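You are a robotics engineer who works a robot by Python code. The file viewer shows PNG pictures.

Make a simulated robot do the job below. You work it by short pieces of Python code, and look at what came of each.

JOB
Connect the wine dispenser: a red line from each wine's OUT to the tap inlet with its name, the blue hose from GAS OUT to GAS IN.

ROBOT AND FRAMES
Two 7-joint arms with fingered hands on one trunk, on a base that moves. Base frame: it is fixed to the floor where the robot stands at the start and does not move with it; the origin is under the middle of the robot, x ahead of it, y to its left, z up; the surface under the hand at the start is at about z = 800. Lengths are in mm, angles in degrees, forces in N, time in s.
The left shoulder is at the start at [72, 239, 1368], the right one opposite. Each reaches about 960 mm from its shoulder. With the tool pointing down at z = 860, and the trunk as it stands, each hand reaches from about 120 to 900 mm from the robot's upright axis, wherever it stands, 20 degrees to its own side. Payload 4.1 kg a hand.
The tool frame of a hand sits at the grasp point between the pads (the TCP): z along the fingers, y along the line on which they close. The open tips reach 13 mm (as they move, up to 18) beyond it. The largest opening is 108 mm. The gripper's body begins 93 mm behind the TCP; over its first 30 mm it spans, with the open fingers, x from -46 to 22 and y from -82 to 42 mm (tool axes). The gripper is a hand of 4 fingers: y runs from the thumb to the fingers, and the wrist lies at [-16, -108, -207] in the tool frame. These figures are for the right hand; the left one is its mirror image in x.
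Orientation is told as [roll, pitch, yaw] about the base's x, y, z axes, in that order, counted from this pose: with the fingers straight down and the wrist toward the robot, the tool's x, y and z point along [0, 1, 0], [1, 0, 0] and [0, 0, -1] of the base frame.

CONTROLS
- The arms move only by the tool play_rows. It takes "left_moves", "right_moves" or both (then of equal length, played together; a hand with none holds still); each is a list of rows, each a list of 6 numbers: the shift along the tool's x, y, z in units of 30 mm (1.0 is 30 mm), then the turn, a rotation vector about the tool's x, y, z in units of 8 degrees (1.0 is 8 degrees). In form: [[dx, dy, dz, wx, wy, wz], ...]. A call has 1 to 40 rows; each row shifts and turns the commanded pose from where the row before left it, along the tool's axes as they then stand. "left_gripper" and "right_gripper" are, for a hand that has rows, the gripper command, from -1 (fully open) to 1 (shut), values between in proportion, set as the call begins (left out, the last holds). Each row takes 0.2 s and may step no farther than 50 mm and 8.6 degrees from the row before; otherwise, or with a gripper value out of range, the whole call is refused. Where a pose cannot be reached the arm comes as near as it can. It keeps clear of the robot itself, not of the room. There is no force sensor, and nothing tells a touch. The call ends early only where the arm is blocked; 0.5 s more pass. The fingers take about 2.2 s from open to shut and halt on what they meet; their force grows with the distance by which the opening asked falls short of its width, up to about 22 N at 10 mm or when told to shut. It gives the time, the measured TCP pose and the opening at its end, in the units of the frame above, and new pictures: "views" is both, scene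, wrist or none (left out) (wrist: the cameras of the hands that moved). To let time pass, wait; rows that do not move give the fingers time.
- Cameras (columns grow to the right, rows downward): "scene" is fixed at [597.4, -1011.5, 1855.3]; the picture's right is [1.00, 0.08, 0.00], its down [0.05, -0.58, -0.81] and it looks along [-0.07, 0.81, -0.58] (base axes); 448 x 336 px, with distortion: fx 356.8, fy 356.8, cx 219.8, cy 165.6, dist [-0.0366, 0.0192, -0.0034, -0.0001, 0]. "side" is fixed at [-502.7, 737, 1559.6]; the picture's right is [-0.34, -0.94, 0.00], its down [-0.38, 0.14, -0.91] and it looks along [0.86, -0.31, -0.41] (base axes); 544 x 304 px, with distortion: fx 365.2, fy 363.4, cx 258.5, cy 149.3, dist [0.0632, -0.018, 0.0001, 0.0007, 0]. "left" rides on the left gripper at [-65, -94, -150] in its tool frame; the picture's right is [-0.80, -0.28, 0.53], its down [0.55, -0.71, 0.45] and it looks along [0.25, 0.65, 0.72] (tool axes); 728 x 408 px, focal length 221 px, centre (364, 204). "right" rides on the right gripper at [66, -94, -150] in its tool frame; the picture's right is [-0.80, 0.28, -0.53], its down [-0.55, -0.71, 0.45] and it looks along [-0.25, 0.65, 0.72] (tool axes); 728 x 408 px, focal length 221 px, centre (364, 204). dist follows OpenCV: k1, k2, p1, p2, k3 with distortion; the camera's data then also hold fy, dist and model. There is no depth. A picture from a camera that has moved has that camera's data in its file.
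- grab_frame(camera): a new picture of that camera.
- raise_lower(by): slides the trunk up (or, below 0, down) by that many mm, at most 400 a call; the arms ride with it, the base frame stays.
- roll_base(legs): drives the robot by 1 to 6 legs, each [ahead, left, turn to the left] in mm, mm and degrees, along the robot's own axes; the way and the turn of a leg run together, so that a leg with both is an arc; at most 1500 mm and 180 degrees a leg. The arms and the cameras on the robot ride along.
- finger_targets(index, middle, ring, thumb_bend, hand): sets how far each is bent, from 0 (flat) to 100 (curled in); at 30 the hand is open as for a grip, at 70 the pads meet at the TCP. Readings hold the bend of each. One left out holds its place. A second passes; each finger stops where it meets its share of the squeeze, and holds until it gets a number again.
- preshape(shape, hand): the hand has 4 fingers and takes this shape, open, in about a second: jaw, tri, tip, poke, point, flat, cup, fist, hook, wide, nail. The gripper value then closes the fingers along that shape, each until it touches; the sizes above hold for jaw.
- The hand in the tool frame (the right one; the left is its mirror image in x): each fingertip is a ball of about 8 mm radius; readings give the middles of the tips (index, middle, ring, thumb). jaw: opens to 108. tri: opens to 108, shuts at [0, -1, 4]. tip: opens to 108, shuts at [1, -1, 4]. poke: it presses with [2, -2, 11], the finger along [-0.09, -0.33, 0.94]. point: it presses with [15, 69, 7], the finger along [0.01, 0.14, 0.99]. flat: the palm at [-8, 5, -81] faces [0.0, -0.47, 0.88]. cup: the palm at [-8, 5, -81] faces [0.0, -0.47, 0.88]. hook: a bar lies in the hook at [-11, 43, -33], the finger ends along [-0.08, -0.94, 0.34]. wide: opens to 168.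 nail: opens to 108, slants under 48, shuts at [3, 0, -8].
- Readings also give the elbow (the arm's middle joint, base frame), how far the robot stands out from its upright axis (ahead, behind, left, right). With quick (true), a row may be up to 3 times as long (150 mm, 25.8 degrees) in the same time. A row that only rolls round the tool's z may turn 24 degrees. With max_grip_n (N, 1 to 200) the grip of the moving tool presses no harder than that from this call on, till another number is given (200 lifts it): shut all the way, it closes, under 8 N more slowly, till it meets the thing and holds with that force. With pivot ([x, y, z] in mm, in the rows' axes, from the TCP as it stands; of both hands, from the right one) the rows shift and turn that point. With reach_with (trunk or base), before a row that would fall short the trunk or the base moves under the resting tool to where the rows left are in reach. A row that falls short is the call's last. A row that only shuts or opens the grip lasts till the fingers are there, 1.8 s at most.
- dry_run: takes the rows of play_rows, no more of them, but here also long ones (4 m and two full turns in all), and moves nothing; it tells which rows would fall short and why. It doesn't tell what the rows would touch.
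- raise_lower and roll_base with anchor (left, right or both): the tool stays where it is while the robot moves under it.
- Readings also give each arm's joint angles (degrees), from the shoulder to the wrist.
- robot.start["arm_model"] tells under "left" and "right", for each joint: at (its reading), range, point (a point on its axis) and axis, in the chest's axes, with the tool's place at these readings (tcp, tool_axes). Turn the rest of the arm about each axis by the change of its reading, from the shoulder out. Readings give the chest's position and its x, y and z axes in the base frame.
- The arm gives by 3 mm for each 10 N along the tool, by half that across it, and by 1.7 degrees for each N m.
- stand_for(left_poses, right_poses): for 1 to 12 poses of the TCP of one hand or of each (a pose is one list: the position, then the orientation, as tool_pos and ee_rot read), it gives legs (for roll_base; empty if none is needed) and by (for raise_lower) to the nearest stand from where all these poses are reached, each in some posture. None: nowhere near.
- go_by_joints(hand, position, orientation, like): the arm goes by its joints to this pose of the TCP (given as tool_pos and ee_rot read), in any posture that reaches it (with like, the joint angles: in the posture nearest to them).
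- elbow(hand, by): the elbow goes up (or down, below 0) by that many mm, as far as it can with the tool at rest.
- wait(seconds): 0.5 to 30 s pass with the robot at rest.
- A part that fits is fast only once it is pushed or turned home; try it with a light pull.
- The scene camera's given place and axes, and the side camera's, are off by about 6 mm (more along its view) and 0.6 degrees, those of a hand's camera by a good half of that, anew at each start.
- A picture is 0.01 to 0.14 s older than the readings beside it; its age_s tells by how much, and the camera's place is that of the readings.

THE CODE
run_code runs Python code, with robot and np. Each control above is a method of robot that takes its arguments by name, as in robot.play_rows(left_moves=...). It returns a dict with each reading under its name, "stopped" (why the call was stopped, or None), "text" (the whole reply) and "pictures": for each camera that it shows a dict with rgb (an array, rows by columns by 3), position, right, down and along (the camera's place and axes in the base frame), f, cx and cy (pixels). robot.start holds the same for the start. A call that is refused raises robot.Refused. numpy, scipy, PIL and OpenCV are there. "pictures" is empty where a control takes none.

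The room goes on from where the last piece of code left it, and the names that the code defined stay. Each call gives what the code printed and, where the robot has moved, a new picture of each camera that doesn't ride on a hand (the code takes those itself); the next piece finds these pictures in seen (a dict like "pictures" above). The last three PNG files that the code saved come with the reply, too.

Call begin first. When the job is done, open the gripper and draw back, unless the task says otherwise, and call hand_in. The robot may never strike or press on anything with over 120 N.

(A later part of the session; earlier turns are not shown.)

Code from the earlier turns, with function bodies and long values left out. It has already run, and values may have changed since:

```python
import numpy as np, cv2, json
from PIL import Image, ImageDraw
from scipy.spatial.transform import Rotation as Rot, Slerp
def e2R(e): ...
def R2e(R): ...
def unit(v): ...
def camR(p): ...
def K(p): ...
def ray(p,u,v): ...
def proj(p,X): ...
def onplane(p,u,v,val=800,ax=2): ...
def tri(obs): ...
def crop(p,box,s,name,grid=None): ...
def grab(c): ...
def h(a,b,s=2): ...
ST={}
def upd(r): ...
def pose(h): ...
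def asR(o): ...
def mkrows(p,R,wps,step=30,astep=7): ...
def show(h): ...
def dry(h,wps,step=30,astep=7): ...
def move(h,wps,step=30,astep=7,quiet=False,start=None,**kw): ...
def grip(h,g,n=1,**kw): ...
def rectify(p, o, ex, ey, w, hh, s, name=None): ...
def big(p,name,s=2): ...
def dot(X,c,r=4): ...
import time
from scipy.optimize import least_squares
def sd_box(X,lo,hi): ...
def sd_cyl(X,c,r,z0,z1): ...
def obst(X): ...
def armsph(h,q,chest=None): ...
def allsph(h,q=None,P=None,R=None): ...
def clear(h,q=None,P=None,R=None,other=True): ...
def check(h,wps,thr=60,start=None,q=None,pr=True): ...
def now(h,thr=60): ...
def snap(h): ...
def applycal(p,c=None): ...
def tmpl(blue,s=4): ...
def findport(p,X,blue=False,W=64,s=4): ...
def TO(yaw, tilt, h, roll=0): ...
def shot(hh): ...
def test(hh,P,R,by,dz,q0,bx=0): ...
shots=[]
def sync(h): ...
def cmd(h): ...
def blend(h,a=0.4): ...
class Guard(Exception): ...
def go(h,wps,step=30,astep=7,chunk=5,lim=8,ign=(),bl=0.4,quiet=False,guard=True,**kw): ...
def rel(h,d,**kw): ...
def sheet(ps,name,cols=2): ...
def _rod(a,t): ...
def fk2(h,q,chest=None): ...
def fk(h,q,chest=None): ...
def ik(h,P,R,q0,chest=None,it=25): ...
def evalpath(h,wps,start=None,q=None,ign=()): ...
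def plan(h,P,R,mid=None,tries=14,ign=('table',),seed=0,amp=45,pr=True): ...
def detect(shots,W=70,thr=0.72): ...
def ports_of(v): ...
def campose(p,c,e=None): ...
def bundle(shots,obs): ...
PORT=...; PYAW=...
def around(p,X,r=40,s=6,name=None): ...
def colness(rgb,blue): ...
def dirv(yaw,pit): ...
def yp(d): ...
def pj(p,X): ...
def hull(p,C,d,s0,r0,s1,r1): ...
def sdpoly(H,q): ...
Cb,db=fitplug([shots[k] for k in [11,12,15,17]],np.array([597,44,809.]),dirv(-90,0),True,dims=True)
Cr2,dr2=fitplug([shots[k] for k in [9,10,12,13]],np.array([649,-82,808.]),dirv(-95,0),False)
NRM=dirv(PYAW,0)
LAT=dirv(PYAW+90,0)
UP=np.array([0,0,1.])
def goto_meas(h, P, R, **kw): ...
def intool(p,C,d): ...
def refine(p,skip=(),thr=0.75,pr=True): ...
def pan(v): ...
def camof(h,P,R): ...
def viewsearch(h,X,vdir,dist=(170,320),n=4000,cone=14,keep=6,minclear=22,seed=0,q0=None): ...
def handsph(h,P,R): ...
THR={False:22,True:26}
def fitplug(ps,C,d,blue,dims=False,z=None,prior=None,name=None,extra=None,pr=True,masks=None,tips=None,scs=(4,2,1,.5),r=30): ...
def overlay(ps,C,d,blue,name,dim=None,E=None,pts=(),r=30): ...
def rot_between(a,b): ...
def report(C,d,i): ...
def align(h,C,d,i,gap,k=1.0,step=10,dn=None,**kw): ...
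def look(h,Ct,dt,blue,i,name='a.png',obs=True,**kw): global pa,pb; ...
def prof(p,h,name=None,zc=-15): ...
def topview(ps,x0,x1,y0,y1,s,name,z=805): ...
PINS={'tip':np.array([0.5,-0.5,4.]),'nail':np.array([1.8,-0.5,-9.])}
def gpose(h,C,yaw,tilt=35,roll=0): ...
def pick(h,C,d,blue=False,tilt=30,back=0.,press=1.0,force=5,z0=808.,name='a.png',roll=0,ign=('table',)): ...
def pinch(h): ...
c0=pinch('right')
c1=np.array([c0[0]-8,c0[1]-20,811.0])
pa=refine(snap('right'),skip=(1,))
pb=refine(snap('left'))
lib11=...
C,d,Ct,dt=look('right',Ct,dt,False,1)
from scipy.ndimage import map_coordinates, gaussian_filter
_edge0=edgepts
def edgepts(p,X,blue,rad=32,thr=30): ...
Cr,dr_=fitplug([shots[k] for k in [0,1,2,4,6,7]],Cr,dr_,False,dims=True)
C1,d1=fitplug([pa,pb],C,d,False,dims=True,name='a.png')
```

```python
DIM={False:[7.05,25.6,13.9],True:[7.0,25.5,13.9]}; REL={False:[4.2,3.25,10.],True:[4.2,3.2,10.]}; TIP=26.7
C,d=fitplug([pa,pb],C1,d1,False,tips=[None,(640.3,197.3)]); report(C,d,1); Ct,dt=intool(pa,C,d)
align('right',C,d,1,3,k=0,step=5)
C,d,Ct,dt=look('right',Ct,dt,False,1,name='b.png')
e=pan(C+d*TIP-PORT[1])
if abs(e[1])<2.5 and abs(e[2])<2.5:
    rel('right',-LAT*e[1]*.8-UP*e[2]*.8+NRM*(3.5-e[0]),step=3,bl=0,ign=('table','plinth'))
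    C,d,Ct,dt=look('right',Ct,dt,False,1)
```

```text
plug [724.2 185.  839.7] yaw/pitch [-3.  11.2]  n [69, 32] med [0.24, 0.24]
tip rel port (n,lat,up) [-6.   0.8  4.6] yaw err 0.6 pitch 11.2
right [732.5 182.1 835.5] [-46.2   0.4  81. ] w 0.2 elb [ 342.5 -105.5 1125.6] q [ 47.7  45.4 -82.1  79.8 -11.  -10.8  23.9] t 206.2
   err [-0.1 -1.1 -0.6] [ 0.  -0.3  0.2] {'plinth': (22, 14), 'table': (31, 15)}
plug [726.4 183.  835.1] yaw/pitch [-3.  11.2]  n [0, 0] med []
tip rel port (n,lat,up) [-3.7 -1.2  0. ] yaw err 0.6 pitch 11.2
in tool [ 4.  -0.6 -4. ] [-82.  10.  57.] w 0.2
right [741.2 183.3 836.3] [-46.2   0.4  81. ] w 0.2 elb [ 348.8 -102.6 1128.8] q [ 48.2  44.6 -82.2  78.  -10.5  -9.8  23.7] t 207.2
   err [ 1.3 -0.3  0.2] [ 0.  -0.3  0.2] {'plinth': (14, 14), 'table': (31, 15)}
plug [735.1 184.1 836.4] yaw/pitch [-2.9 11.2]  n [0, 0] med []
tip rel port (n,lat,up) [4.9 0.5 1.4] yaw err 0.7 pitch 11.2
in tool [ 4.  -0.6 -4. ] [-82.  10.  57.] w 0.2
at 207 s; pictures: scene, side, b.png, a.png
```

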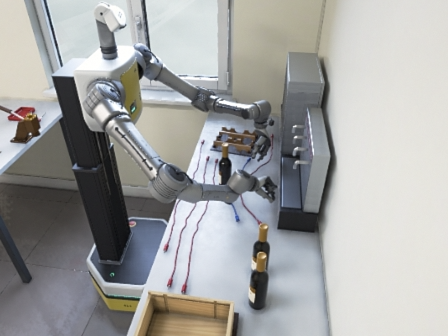

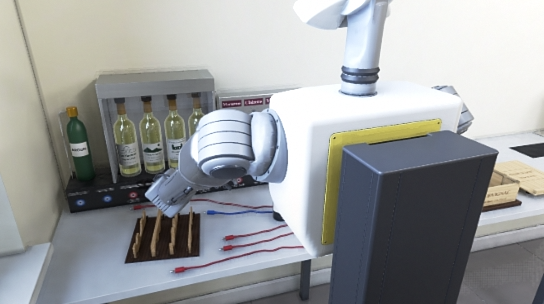

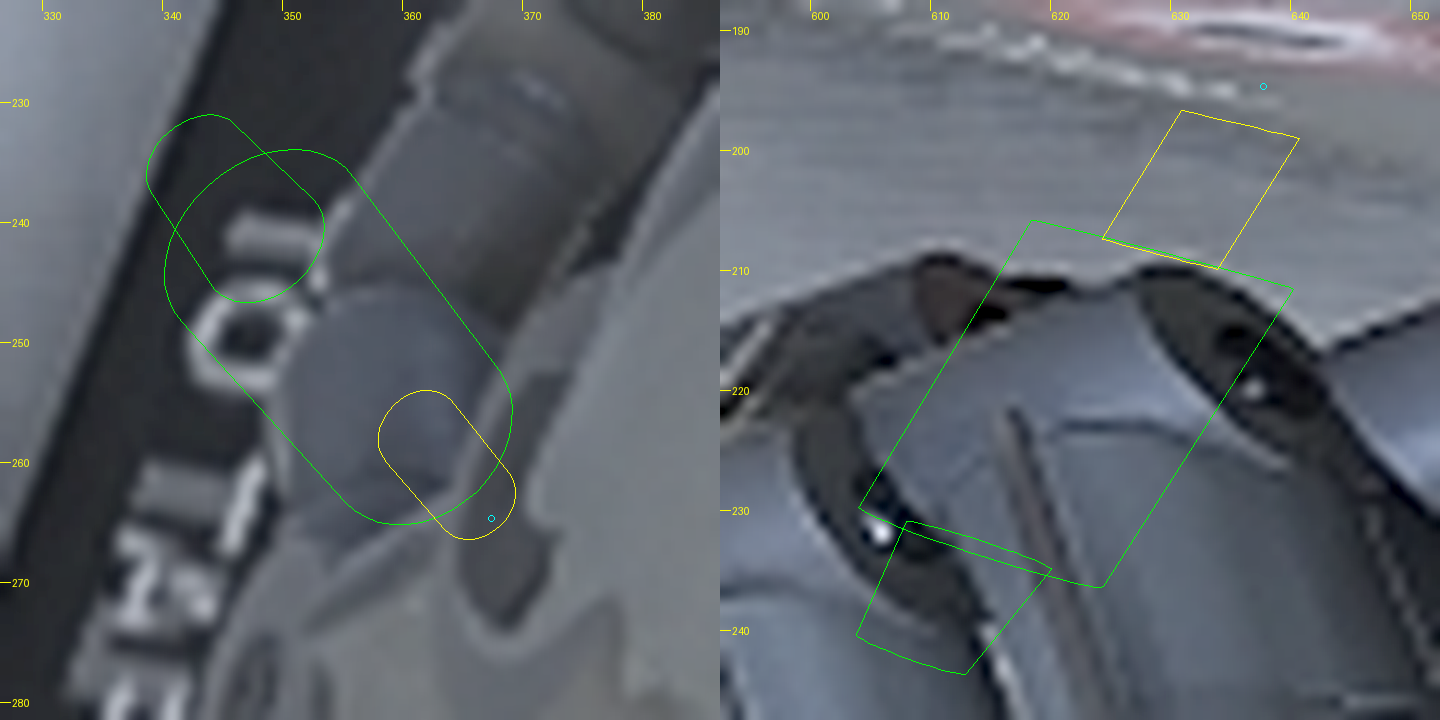

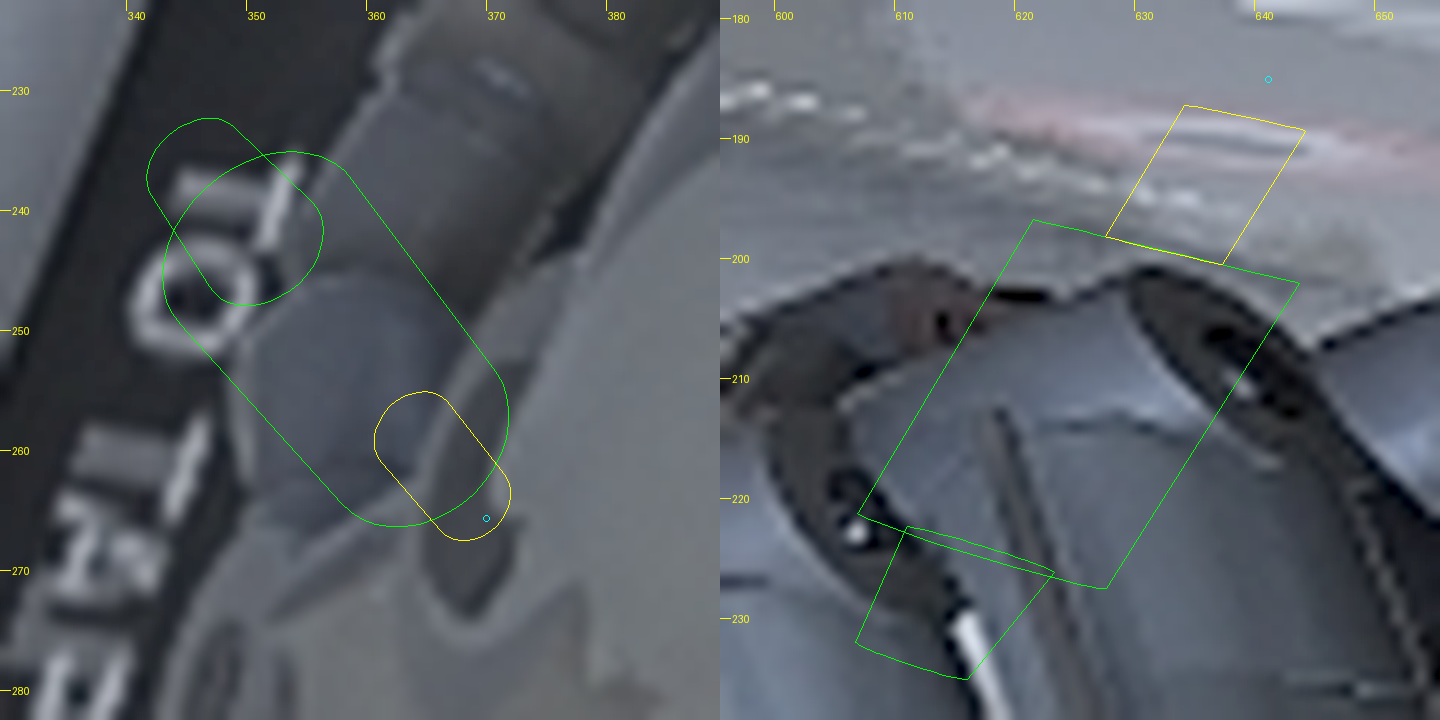

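```python
rel('right',-NRM*35+UP*45,ign=('plinth','table'))
grip('right',0.48,max_grip_n=200)
w=plan('right',[670,-10,890],[-15,-5,10],mid=[670,80,910],tries=25); go('right',w,chunk=10)
pa=refine(snap('right')); pb=refine(snap('left')); topview([pa],520,780,-100,260,3,'a.png',808); topview([pb],420,800,0,800,1.9,'b.png',805)
t0=time.time(); refine(pb); print(time.time()-t0)
```

```text
right [706.8 187.2 882. ] [-46.    0.5  81. ] w 0.2 elb [ 349.9 -132.6 1172.9] q [ 52.9  51.7 -88.   91.6 -11.5 -17.2  29.8] t 208.1
   err [1.8 1.4 0.9] [-0.1 -0.1  0.2] {}
plan right {'err': np.float64(0.0), 'marg': np.float64(38.0), 'clear': np.float64(49.0), 'ck': ('plinth', 10, 11), 'speed': np.float64(4.0), 'q': array([ 44.,  63., -74., 102.,  16., -51.,  65.]), 'n': np.int64(12), 'endm': np.float64(42.0), 'elb': array([ 288., -197., 1188.])}
right [669.3 -11.9 889.2] [-14.9  -4.8  10. ] w 28.2 elb [ 279.6 -198.3 1183.3] q [ 42.6  63.4 -71.9 102.7  16.4 -51.4  63.8] t 212.8
   err [-0.7 -1.9 -0.8] [0.1 0.2 0. ] {}
refine right [(0, 0.98), (1, 0.98)] e [ 0.2  0.3  0.5  0.  -0.   0. ] res 0.1
refine left [(1, 0.87), (2, 0.9), (3, 0.9), (4, 0.87), (5, 0.85), (6, 0.8), (7, 0.77)] e [-0.4 -0.9 -0.1  0.1  0.  -0.1] res 1.1
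refine left [(1, 0.87), (2, 0.9), (3, 0.9), (4, 0.87), (5, 0.86), (6, 0.8), (7, 0.77)] e [-0.4 -0.9 -0.   0.1  0.  -0.1] res 1.0
0.20858097076416016
at 213 s; pictures: scene, side, a.png, b.png
```

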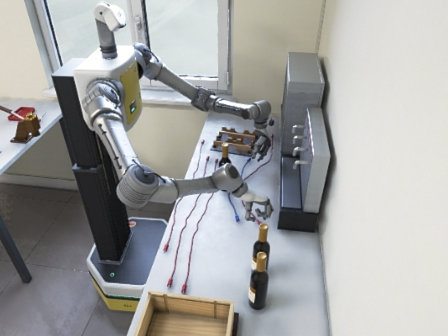

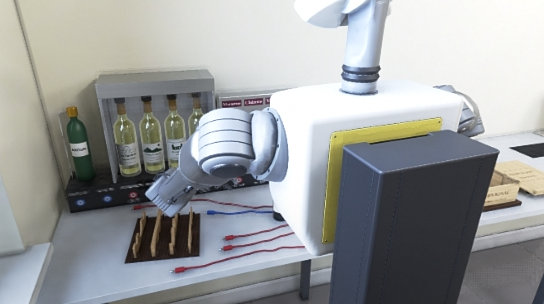

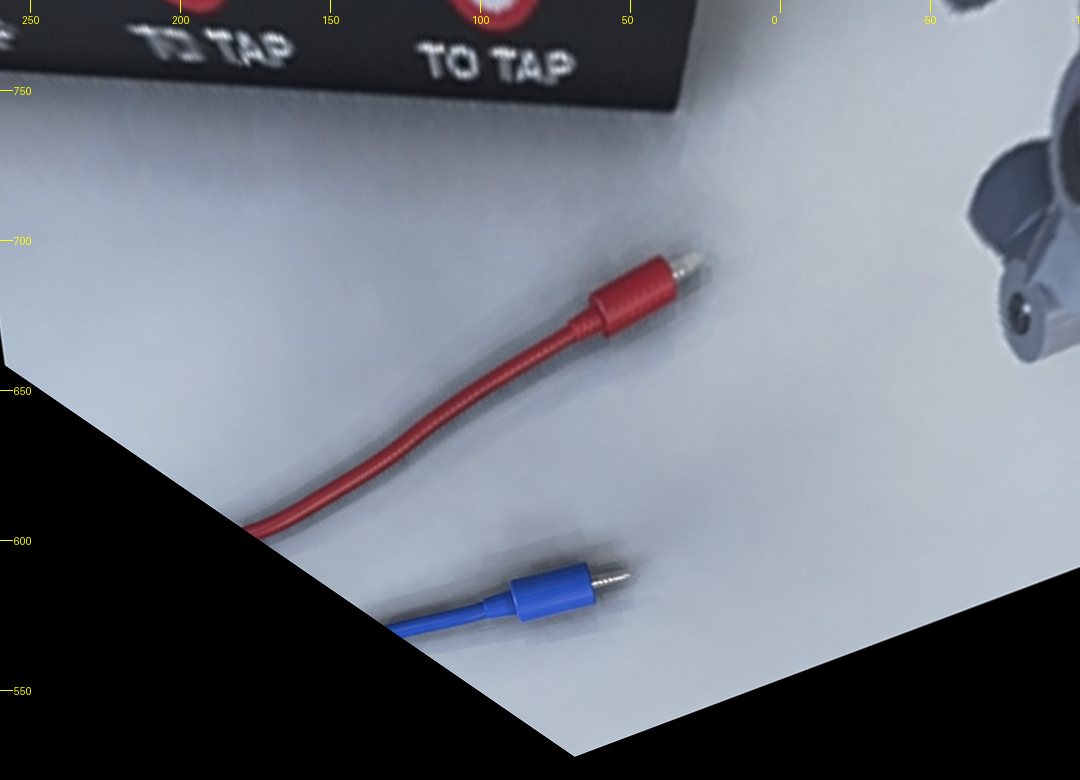

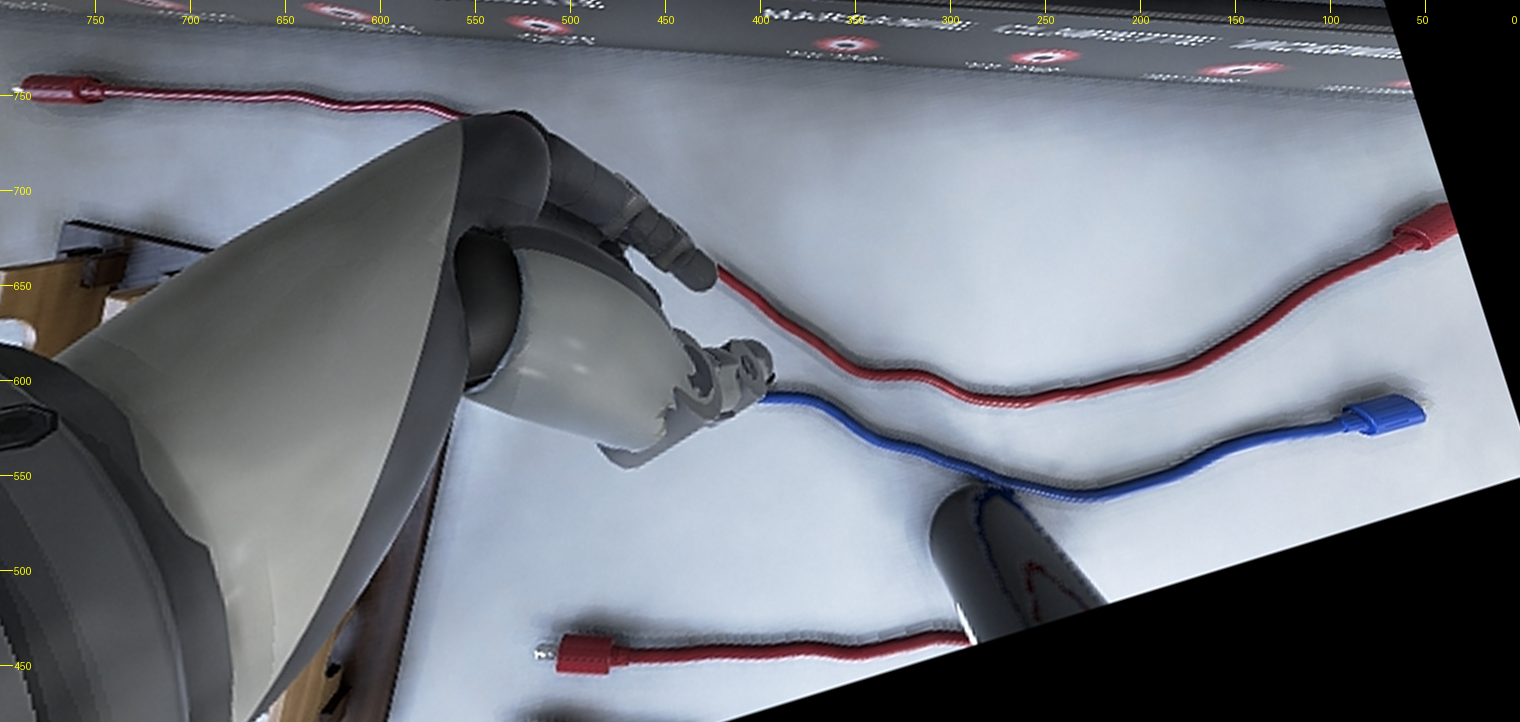

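```python
lib12 = r'''
def fastfit(ps,C,d,blue,scs=(3,1.3,.6),prior=(.15,.15,.15,.02,.02),name=None,tips=None,pr=True,r=30):
    rb,lb,lp=DIM[blue]; a0,a1,al=REL[blue]; L=lb/2; x=np.r_[C,yp(d),0.]; x00=x.copy(); prior=np.r_[prior,2.0]
    Q=[edgepts(p,C,blue,rad=34,thr=THR[blue]) for p in ps]
    for k,p in enumerate(ps):
        for X in PORT:
            if len(Q[k]) and np.linalg.norm(X-C)<130 and ((X[1]>820)==blue): Q[k]=Q[k][~((sdpoly(hull(p,X,NRM,0,15.3,.1,15.3),Q[k])<0)&(sdpoly(hull(p,X,NRM,0,12,.1,12),Q[k])>0)&(sdpoly(hull(p,C,d,-L,rb,L,rb),Q[k])>.8))]
    def sds(k,x,q):
        d=dirv(*x[3:5]); c=x[:3]+d*(x[5] if k==0 and len(ps)>1 else 0); p=ps[k]
        return np.minimum(sdpoly(hull(p,c,d,-L,rb,L,rb),q),sdpoly(hull(p,c,d,-L,a0,-L-al,a1),q))
    for sc in scs:
        E=[]; d=dirv(*x[3:5])
        for k,q in enumerate(Q):
            if len(q):
                sb=sds(k,x,q); sr=sdpoly(hull(ps[k],x[:3],d,-L-al-1.5,3.6,-L-45,6),q)
                q=q[(np.abs(sb)<sc*2.2+.4)&(sr>0)]
            E.append(q)
        def f(x):
            r=[sds(k,x,q)/sc for k,q in enumerate(E) if len(q)]
            r=np.concatenate(r) if r else np.zeros(0); r=np.sign(r)*np.sqrt(np.log1p(r*r*2))*np.where(r<0,.7,1)
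            pri=list((x-x00)*prior)
            if tips:
                for p,t in zip(ps,tips):
                    if t is not None: pri+=list((pj(p,x[:3]+dirv(*x[3:5])*(L+lp))-t)*5/max(1,sc))
            return np.r_[r,pri]
        x=least_squares(f,x,x_scale=[1,1,1,3,3,1],max_nfev=7,ftol=1e-3).x
    C=x[:3]; d=dirv(*x[3:5])
    info=dict(n=[len(q) for q in E],med=[round(float(np.median(np.abs(sds(k,x,q)))),2) if len(q) else None for k,q in enumerate(E)],ax=round(x[5],1),E=E)
    if pr: print('  fit n',info['n'],'med',info['med'],'ax',info['ax'])
    if name: overlay(ps,C,d,blue,name,E=E,r=r)
    return C,d,info
LOG=[]
def other(h): return 'left' if h=='right' else 'right'
def look(h,Ct,dt,blue,i,obs=True,**kw):
    a=snap(h); ps=[a]
    if obs: b=snap(other(h)); ps.append(b)
    refine(a,skip=(i,)+tuple(USED),pr=False)
    if obs:
        if OBS.get('P') is not None and np.linalg.norm(OBS['P']-b['P'])<2.5:
            for k in('position','right','down','along'): b[k]=OBS[k]
        else: refine(b,skip=tuple(USED),pr=False)
    C,d,info=fastfit(ps,a['P']+a['R']@Ct,a['R']@dt,blue,pr=False,**kw)
    Ct,dt=intool(a,C,d); H=pan(C+d*(TIP-PINR[blue])-PORT[i])
    print('t %.1f w %.1f depth %.1f lat %.1f up %.1f | yaw %.1f pitch %.1f | tool'%(ST['t'],ST[h+'_grip_width'],H[0]+PINR[blue],H[1],H[2],yp(d)[0]-PYAW,yp(d)[1]),Ct.round(1),'n',info['n'],info['med'],info['ax'])
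    LOG.append((ps,C,d,blue,info,i))
    if ST[h+'_grip_width']<4 or info['n'][0]<15: raise Guard('plug lost')
    return C,d,Ct,dt,info
OBS={}; USED=[]
def setobs(h):
    b=refine(snap(h),skip=tuple(USED)); OBS.clear(); OBS.update({k:b[k] for k in('position','right','down','along')}); OBS['P']=b['P0'] if 'P0' in b else b['P']; return b
def showlog(n=3,name='a.png',r=30):
    ims=[]
    for ps,C,d,blue,info,i in LOG[-n:]:
        overlay(ps,C,d,blue,'/tmp/o.png',E=info['E'],pts=[PORT[i]],r=r); im=Image.open('/tmp/o.png').convert('RGB')
        W=Image.new('RGB',(1440,720)); W.paste(im); ims.append(W.resize((800,400),Image.LANCZOS) if n>1 else W)
    sheet(ims,name,2 if n>1 else 1)
def play(h,wps,step=30,astep=7,**kw):
    return go(h,wps,step=step,astep=astep,guard=False,bl=0,quiet=True,**kw)
def enter(h,i,Ct,dt,blue,tol=1.3):
    rp=PINR[blue]
    C,d,Ct,dt,info=look(h,Ct,dt,blue,i)
    for it in range(4):
        H=C+d*(TIP-rp); e=pan(H-PORT[i]); ye=yp(d)[0]-PYAW; pe=yp(d)[1]
        if it>0 and e[0]>-rp-7 and abs(e[1])<2.5 and abs(e[2])<2.5 and abs(ye)<5 and min(info['n'])>=12: break
        if it==3: raise Guard('not aligned')
        Q=rot_between(d,dirv(PYAW+ye*.15,min(pe,9) if pe>0 else pe*.3)); pc,Rc=cmd(h); pm=pose(h)[0]
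        play(h,[(pc+(PORT[i]-NRM*(rp+4)-H)+(Q-np.eye(3))@(pm-H),Q@Rc)],step=15,astep=6)
        C,d,Ct,dt,info=look(h,Ct,dt,blue,i)
    pc,Rc=cmd(h); pm=pose(h)[0]; wps=[]
    for s,k in [(-rp-1.5,0),(0.8,0),(2.2,.55),(3.8,1),(6.0,1)]:
        # body centre goes onto the socket's axis; the hand turns by half of the plug's turn
        Qf=Rot.from_rotvec(Rot.from_matrix(rot_between(d,NRM)).as_rotvec()*k); Q=Rot.from_rotvec(Qf.as_rotvec()*.5).as_matrix()
        Cn=PORT[i]+NRM*s-Qf.apply(d)*(TIP-rp)
        wps.append((pc+(Cn-C)+(Q-np.eye(3))@(pm-C),Q@Rc))
    play(h,wps)
    return look(h,Ct,(pose(h)[1].T@NRM),blue,i)
'''
open('lib12.py','w').write(lib12); exec(lib12)
C,d=fitplug([pa],np.array([681,49,807.6]),dirv(-62,0),False,z=807.6)
P,R=gpose('right',C+UP*35,yp(d)[0],45); go('right',plan('right',P,R),step=20,ign=('table',))
b=setobs('left')
C,d=pick('right',C,d,tilt=45,press=2.0,force=0,z0=807.6)
Pp,Rp=gpose('right',PORT[1]-NRM*42-UP*2,PYAW-5,52)
p0,R0_=cmd('right')
Pm,Rm=gpose('right',(C+PORT[1]-NRM*60)/2+UP*8,(yp(d)[0]+PYAW)/2-3,49)
W=[(p0+UP*10,R0_,10),(Pm,Rm),(Pp-NRM*8,Rp),(Pp,Rp)]
print(evalpath('right',W,ign=('table',)))
```

```text
plug [681.   49.3 807.6] yaw/pitch [-60.  -0.]  n [134] med [0.1]
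plan right {'err': np.float64(0.0), 'marg': np.float64(43.0), 'clear': np.float64(29.0), 'ck': ('plinth', 12, 8), 'speed': np.float64(6.0), 'q': array([ 44.,  49., -83.,  92.,  -6., -61.,  49.]), 'n': np.int64(9), 'endm': np.float64(52.0), 'elb': array([ 324., -133., 1124.])}
right [684.6  42.5 838.2] [-44.9   0.   29.9] w 28.2 elb [ 319.1 -133.4 1127.4] q [ 44.3  49.3 -82.7  93.2  -6.3 -61.1  49.5] t 215.6
   err [-0.6 -0.5  0.7] [ 0.1  0.  -0.1] {'plinth': (29, 12), 'table': (35, 14)}
refine left [(1, 0.85), (2, 0.89), (3, 0.9), (4, 0.87), (5, 0.85), (6, 0.8), (7, 0.77)] e [-0.3 -0.7  0.   0.1 -0.  -0.1] res 0.8
plug [683.   48.3 807.6] yaw/pitch [-60.7   0. ]  n [107] med [0.11]
plug [682.4  49.4 807.6] yaw/pitch [-60.7   0.1]  n [111] med [0.14]
right [687.8  43.  804.9] [-45.3  -0.2  29.1] w 28.4 elb [ 316.9 -119.3 1108.1] q [ 42.7  46.2 -83.7  86.6  -9.5 -58.6  52.6] t 217.8
   err [1.3 0.8 2.5] [-0.  -0.2 -0.2] {'plinth': (26, 12), 'table': (2, 14)}
plug [681.3  48.8 807.5] yaw/pitch [-61.1  -0.1]  n [106] med [0.25]
in tool (array([ 3.9, -2.8, -7.7]), array([-0.7, -0. ,  0.7]))
{'err': np.float64(0.1570577417719346), 'marg': np.float64(55.449035034245085), 'clear': 27.090319803885066, 'ck': ('plinth', 12, 0), 'speed': np.float64(8.8819875532717), 'q': array([ 44.5,  44.3, -79. ,  75.7, -40.1,  -9.4,  46. ]), 'n': 10, 'endm': np.float64(67.28168677555453), 'elb': array([ 332.8, -109.6, 1109.4])}
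at 218 s; pictures: scene, side, a.png
```

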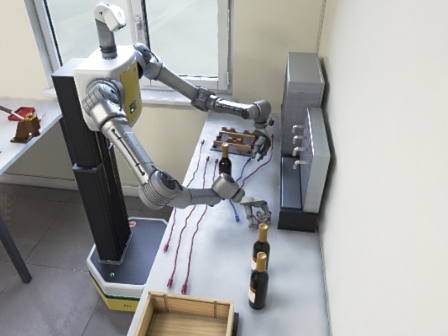

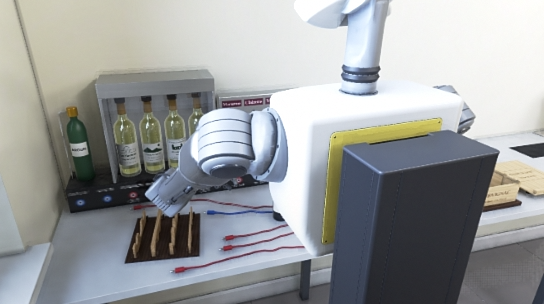

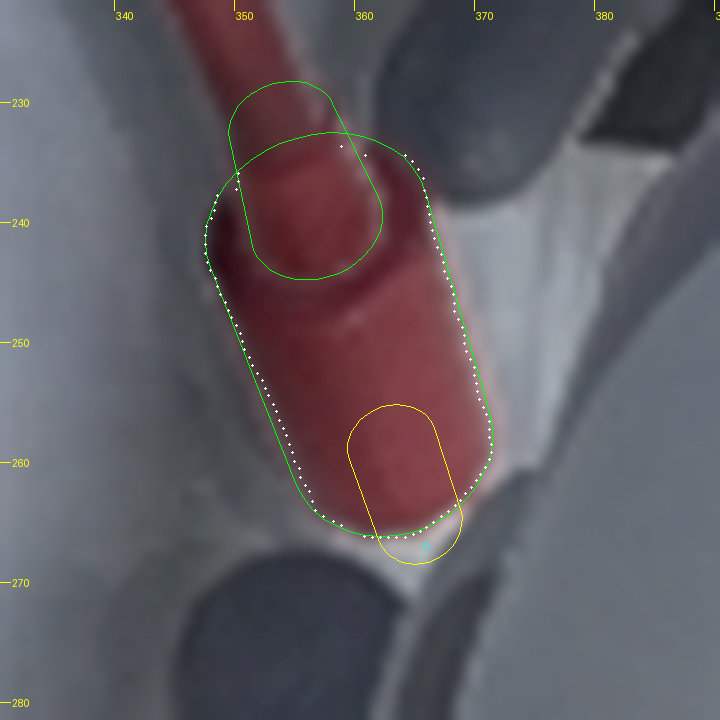

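```python
rel('right',[0,0,1.0],bl=0,ign=('table',),quiet=True)
def close(h,force=4):
    for k in range(5):
        r=grip(h,1,n=1,max_grip_n=force); w=r[h+'_grip_width']
        if w<13: break
    print('closed',w,'t',r['t'])
close('right',4)
Ct=np.array([3.2,-.5,-7.]); dt=np.array([-.72,0.05,.69])
try:
    play('right',W,step=30,astep=8)
    C,d,Ct,dt,info=enter('right',1,Ct,dt,False)
finally:
    showlog(4)
```

```text
closed 10.6 t 219.8
t 222.3 w 8.9 depth -16.9 lat 0.3 up 0.5 | yaw -0.9 pitch 14.6 | tool [ 4.9  0.5 -9.1] n [81, 52] [0.51, 0.14] -0.4
t 224.2 w 10.4 depth -6.4 lat 2.0 up -0.9 | yaw 5.2 pitch 6.8 | tool [  6.9   0.5 -11. ] n [79, 17] [0.24, 0.83] -0.1
t 225.9 w 10.5 depth -9.1 lat -7.5 up 5.9 | yaw -9.7 pitch 18.1 | tool [  6.9  -4.3 -13. ] n [77, 11] [0.28, 1.04] -0.5
t 228.2 w 10.5 depth -4.0 lat -1.2 up 2.3 | yaw -3.3 pitch 13.7 | tool [  7.7  -4.2 -13. ] n [94, 12] [0.22, 0.99] -0.3
t 229.9 w 0.8 depth 0.4 lat 2.3 up -2.8 | yaw -0.1 pitch 0.0 | tool [  7.7  -4.2 -13. ] n [0, 0] [None, None] 0.0
Traceback (most recent call last):
  File "code47", line 12, in <module>
    C,d,Ct,dt,info=enter('right',1,Ct,dt,False)
                   ~~~~~^^^^^^^^^^^^^^^^^^^^^^^
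Guard: plug lost
at 230 s; pictures: scene, side, o.png, a.png
```

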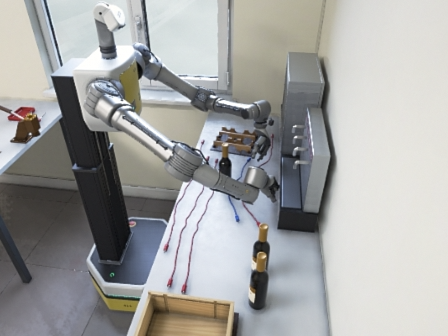

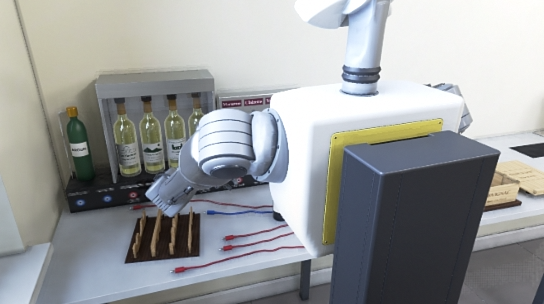

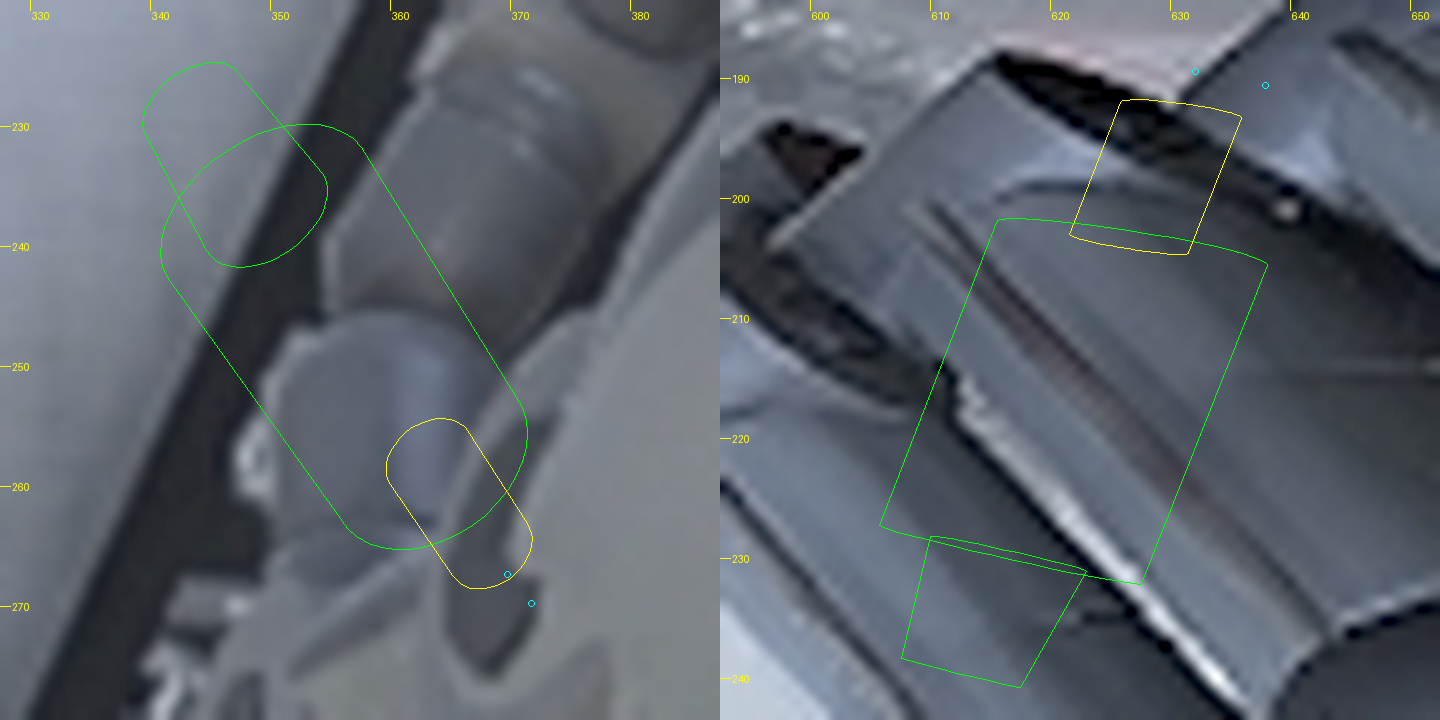

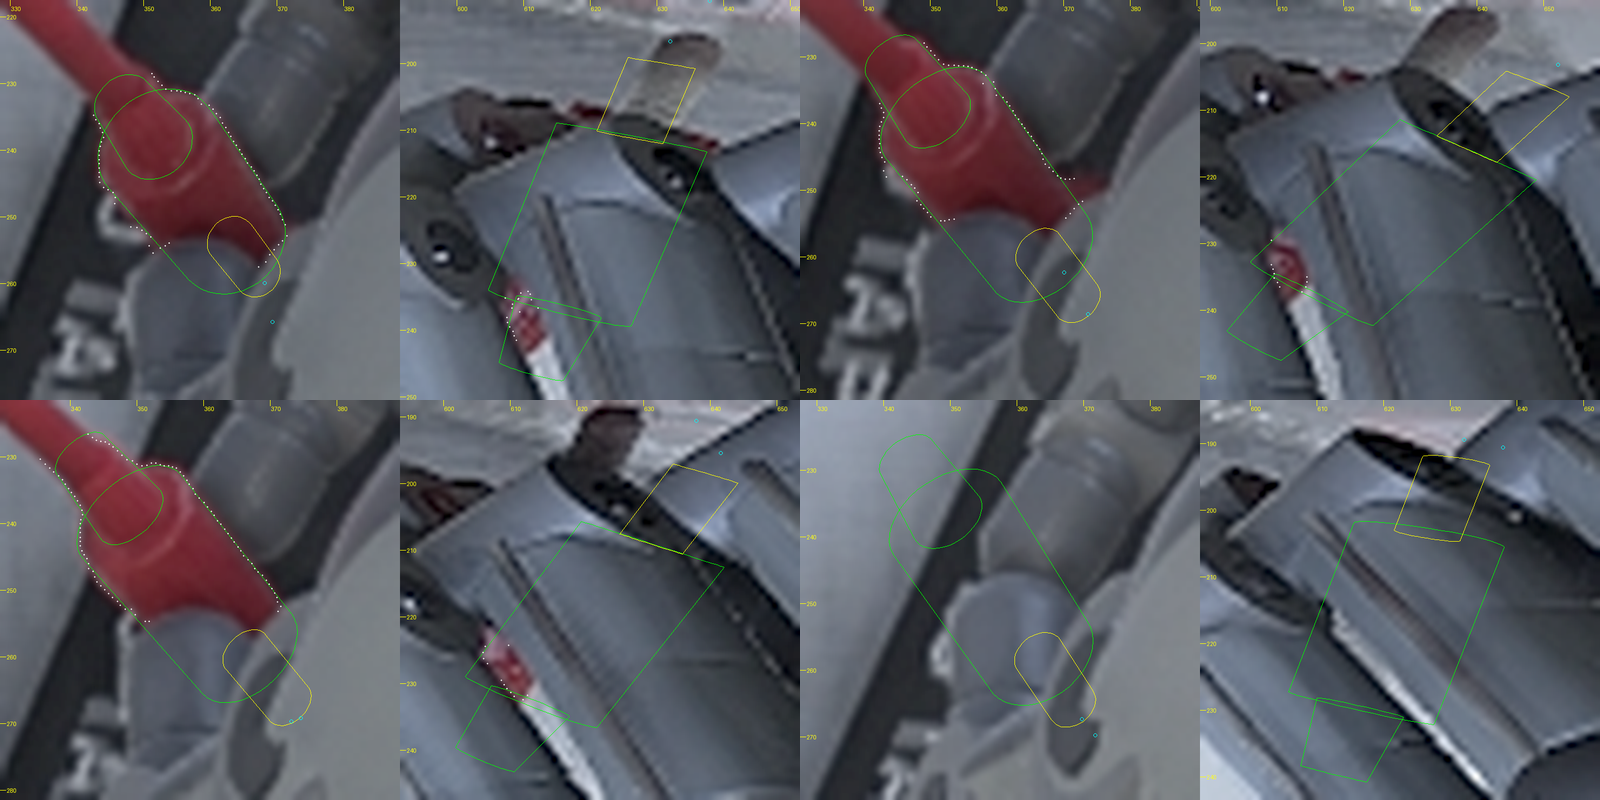

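```python
show('right'); print('cmd',cmd('right')[0],R2e(cmd('right')[1])); now('right',30)
rel('right',-NRM*45+UP*45,ign=('plinth','table'))
grip('right',0.48,max_grip_n=200)
w=plan('right',[670,-10,890],[-15,-5,10],mid=[670,80,910],tries=25); go('right',w,chunk=10)
pa=refine(snap('right')); topview([pa],520,780,-100,260,3,'a.png',808)
showlog(5,'b.png')
```

```text
right [743.9 189.6 830.1] [-31.6   2.   88.2] w 0.8 elb [ 399.2  -71.1 1188.7] q [ 62.7  42.4 -99.5  63.4 -22.   13.6  54.3] t 229.9
cmd [751.5 187.4 832.8] [-30.4   1.8  87.5]
right clear {'plinth': (3, 12), 'table': (27, 14)}
right [707.4 189.1 878.9] [-30.8   2.   87.2] w 0.5 elb [ 397.7 -100.3 1249.3] q [  70.2   50.3 -106.9   79.8  -24.2    5.9   63.2] t 231.0
   err [ 0.8 -1.1  1.1] [-0.3 -0.4 -0.3] {}
plan right {'err': np.float64(0.0), 'marg': np.float64(30.0), 'clear': np.float64(49.0), 'ck': ('plinth', 14, 0), 'speed': np.float64(5.0), 'q': array([  73.,   65., -117.,  101.,    9.,  -41.,   97.]), 'n': np.int64(12), 'endm': np.float64(30.0), 'elb': array([ 349., -173., 1300.])}
right [669.7  -9.9 889.4] [-15.   -5.   10.1] w 26.7 elb [ 346.2 -176.1 1303.5] q [  72.7   65.5 -116.2  101.4    8.1  -40.8   97.1] t 235.4
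   err [-0.3  0.1 -0.6] [ 0.  -0.   0.1] {}
refine right [(0, 0.98), (1, 0.98)] e [-0.2 -0.4 -0.1 -0.   0.   0. ] res 0.1
at 235 s; pictures: scene, side, a.png, o.png, b.png
```

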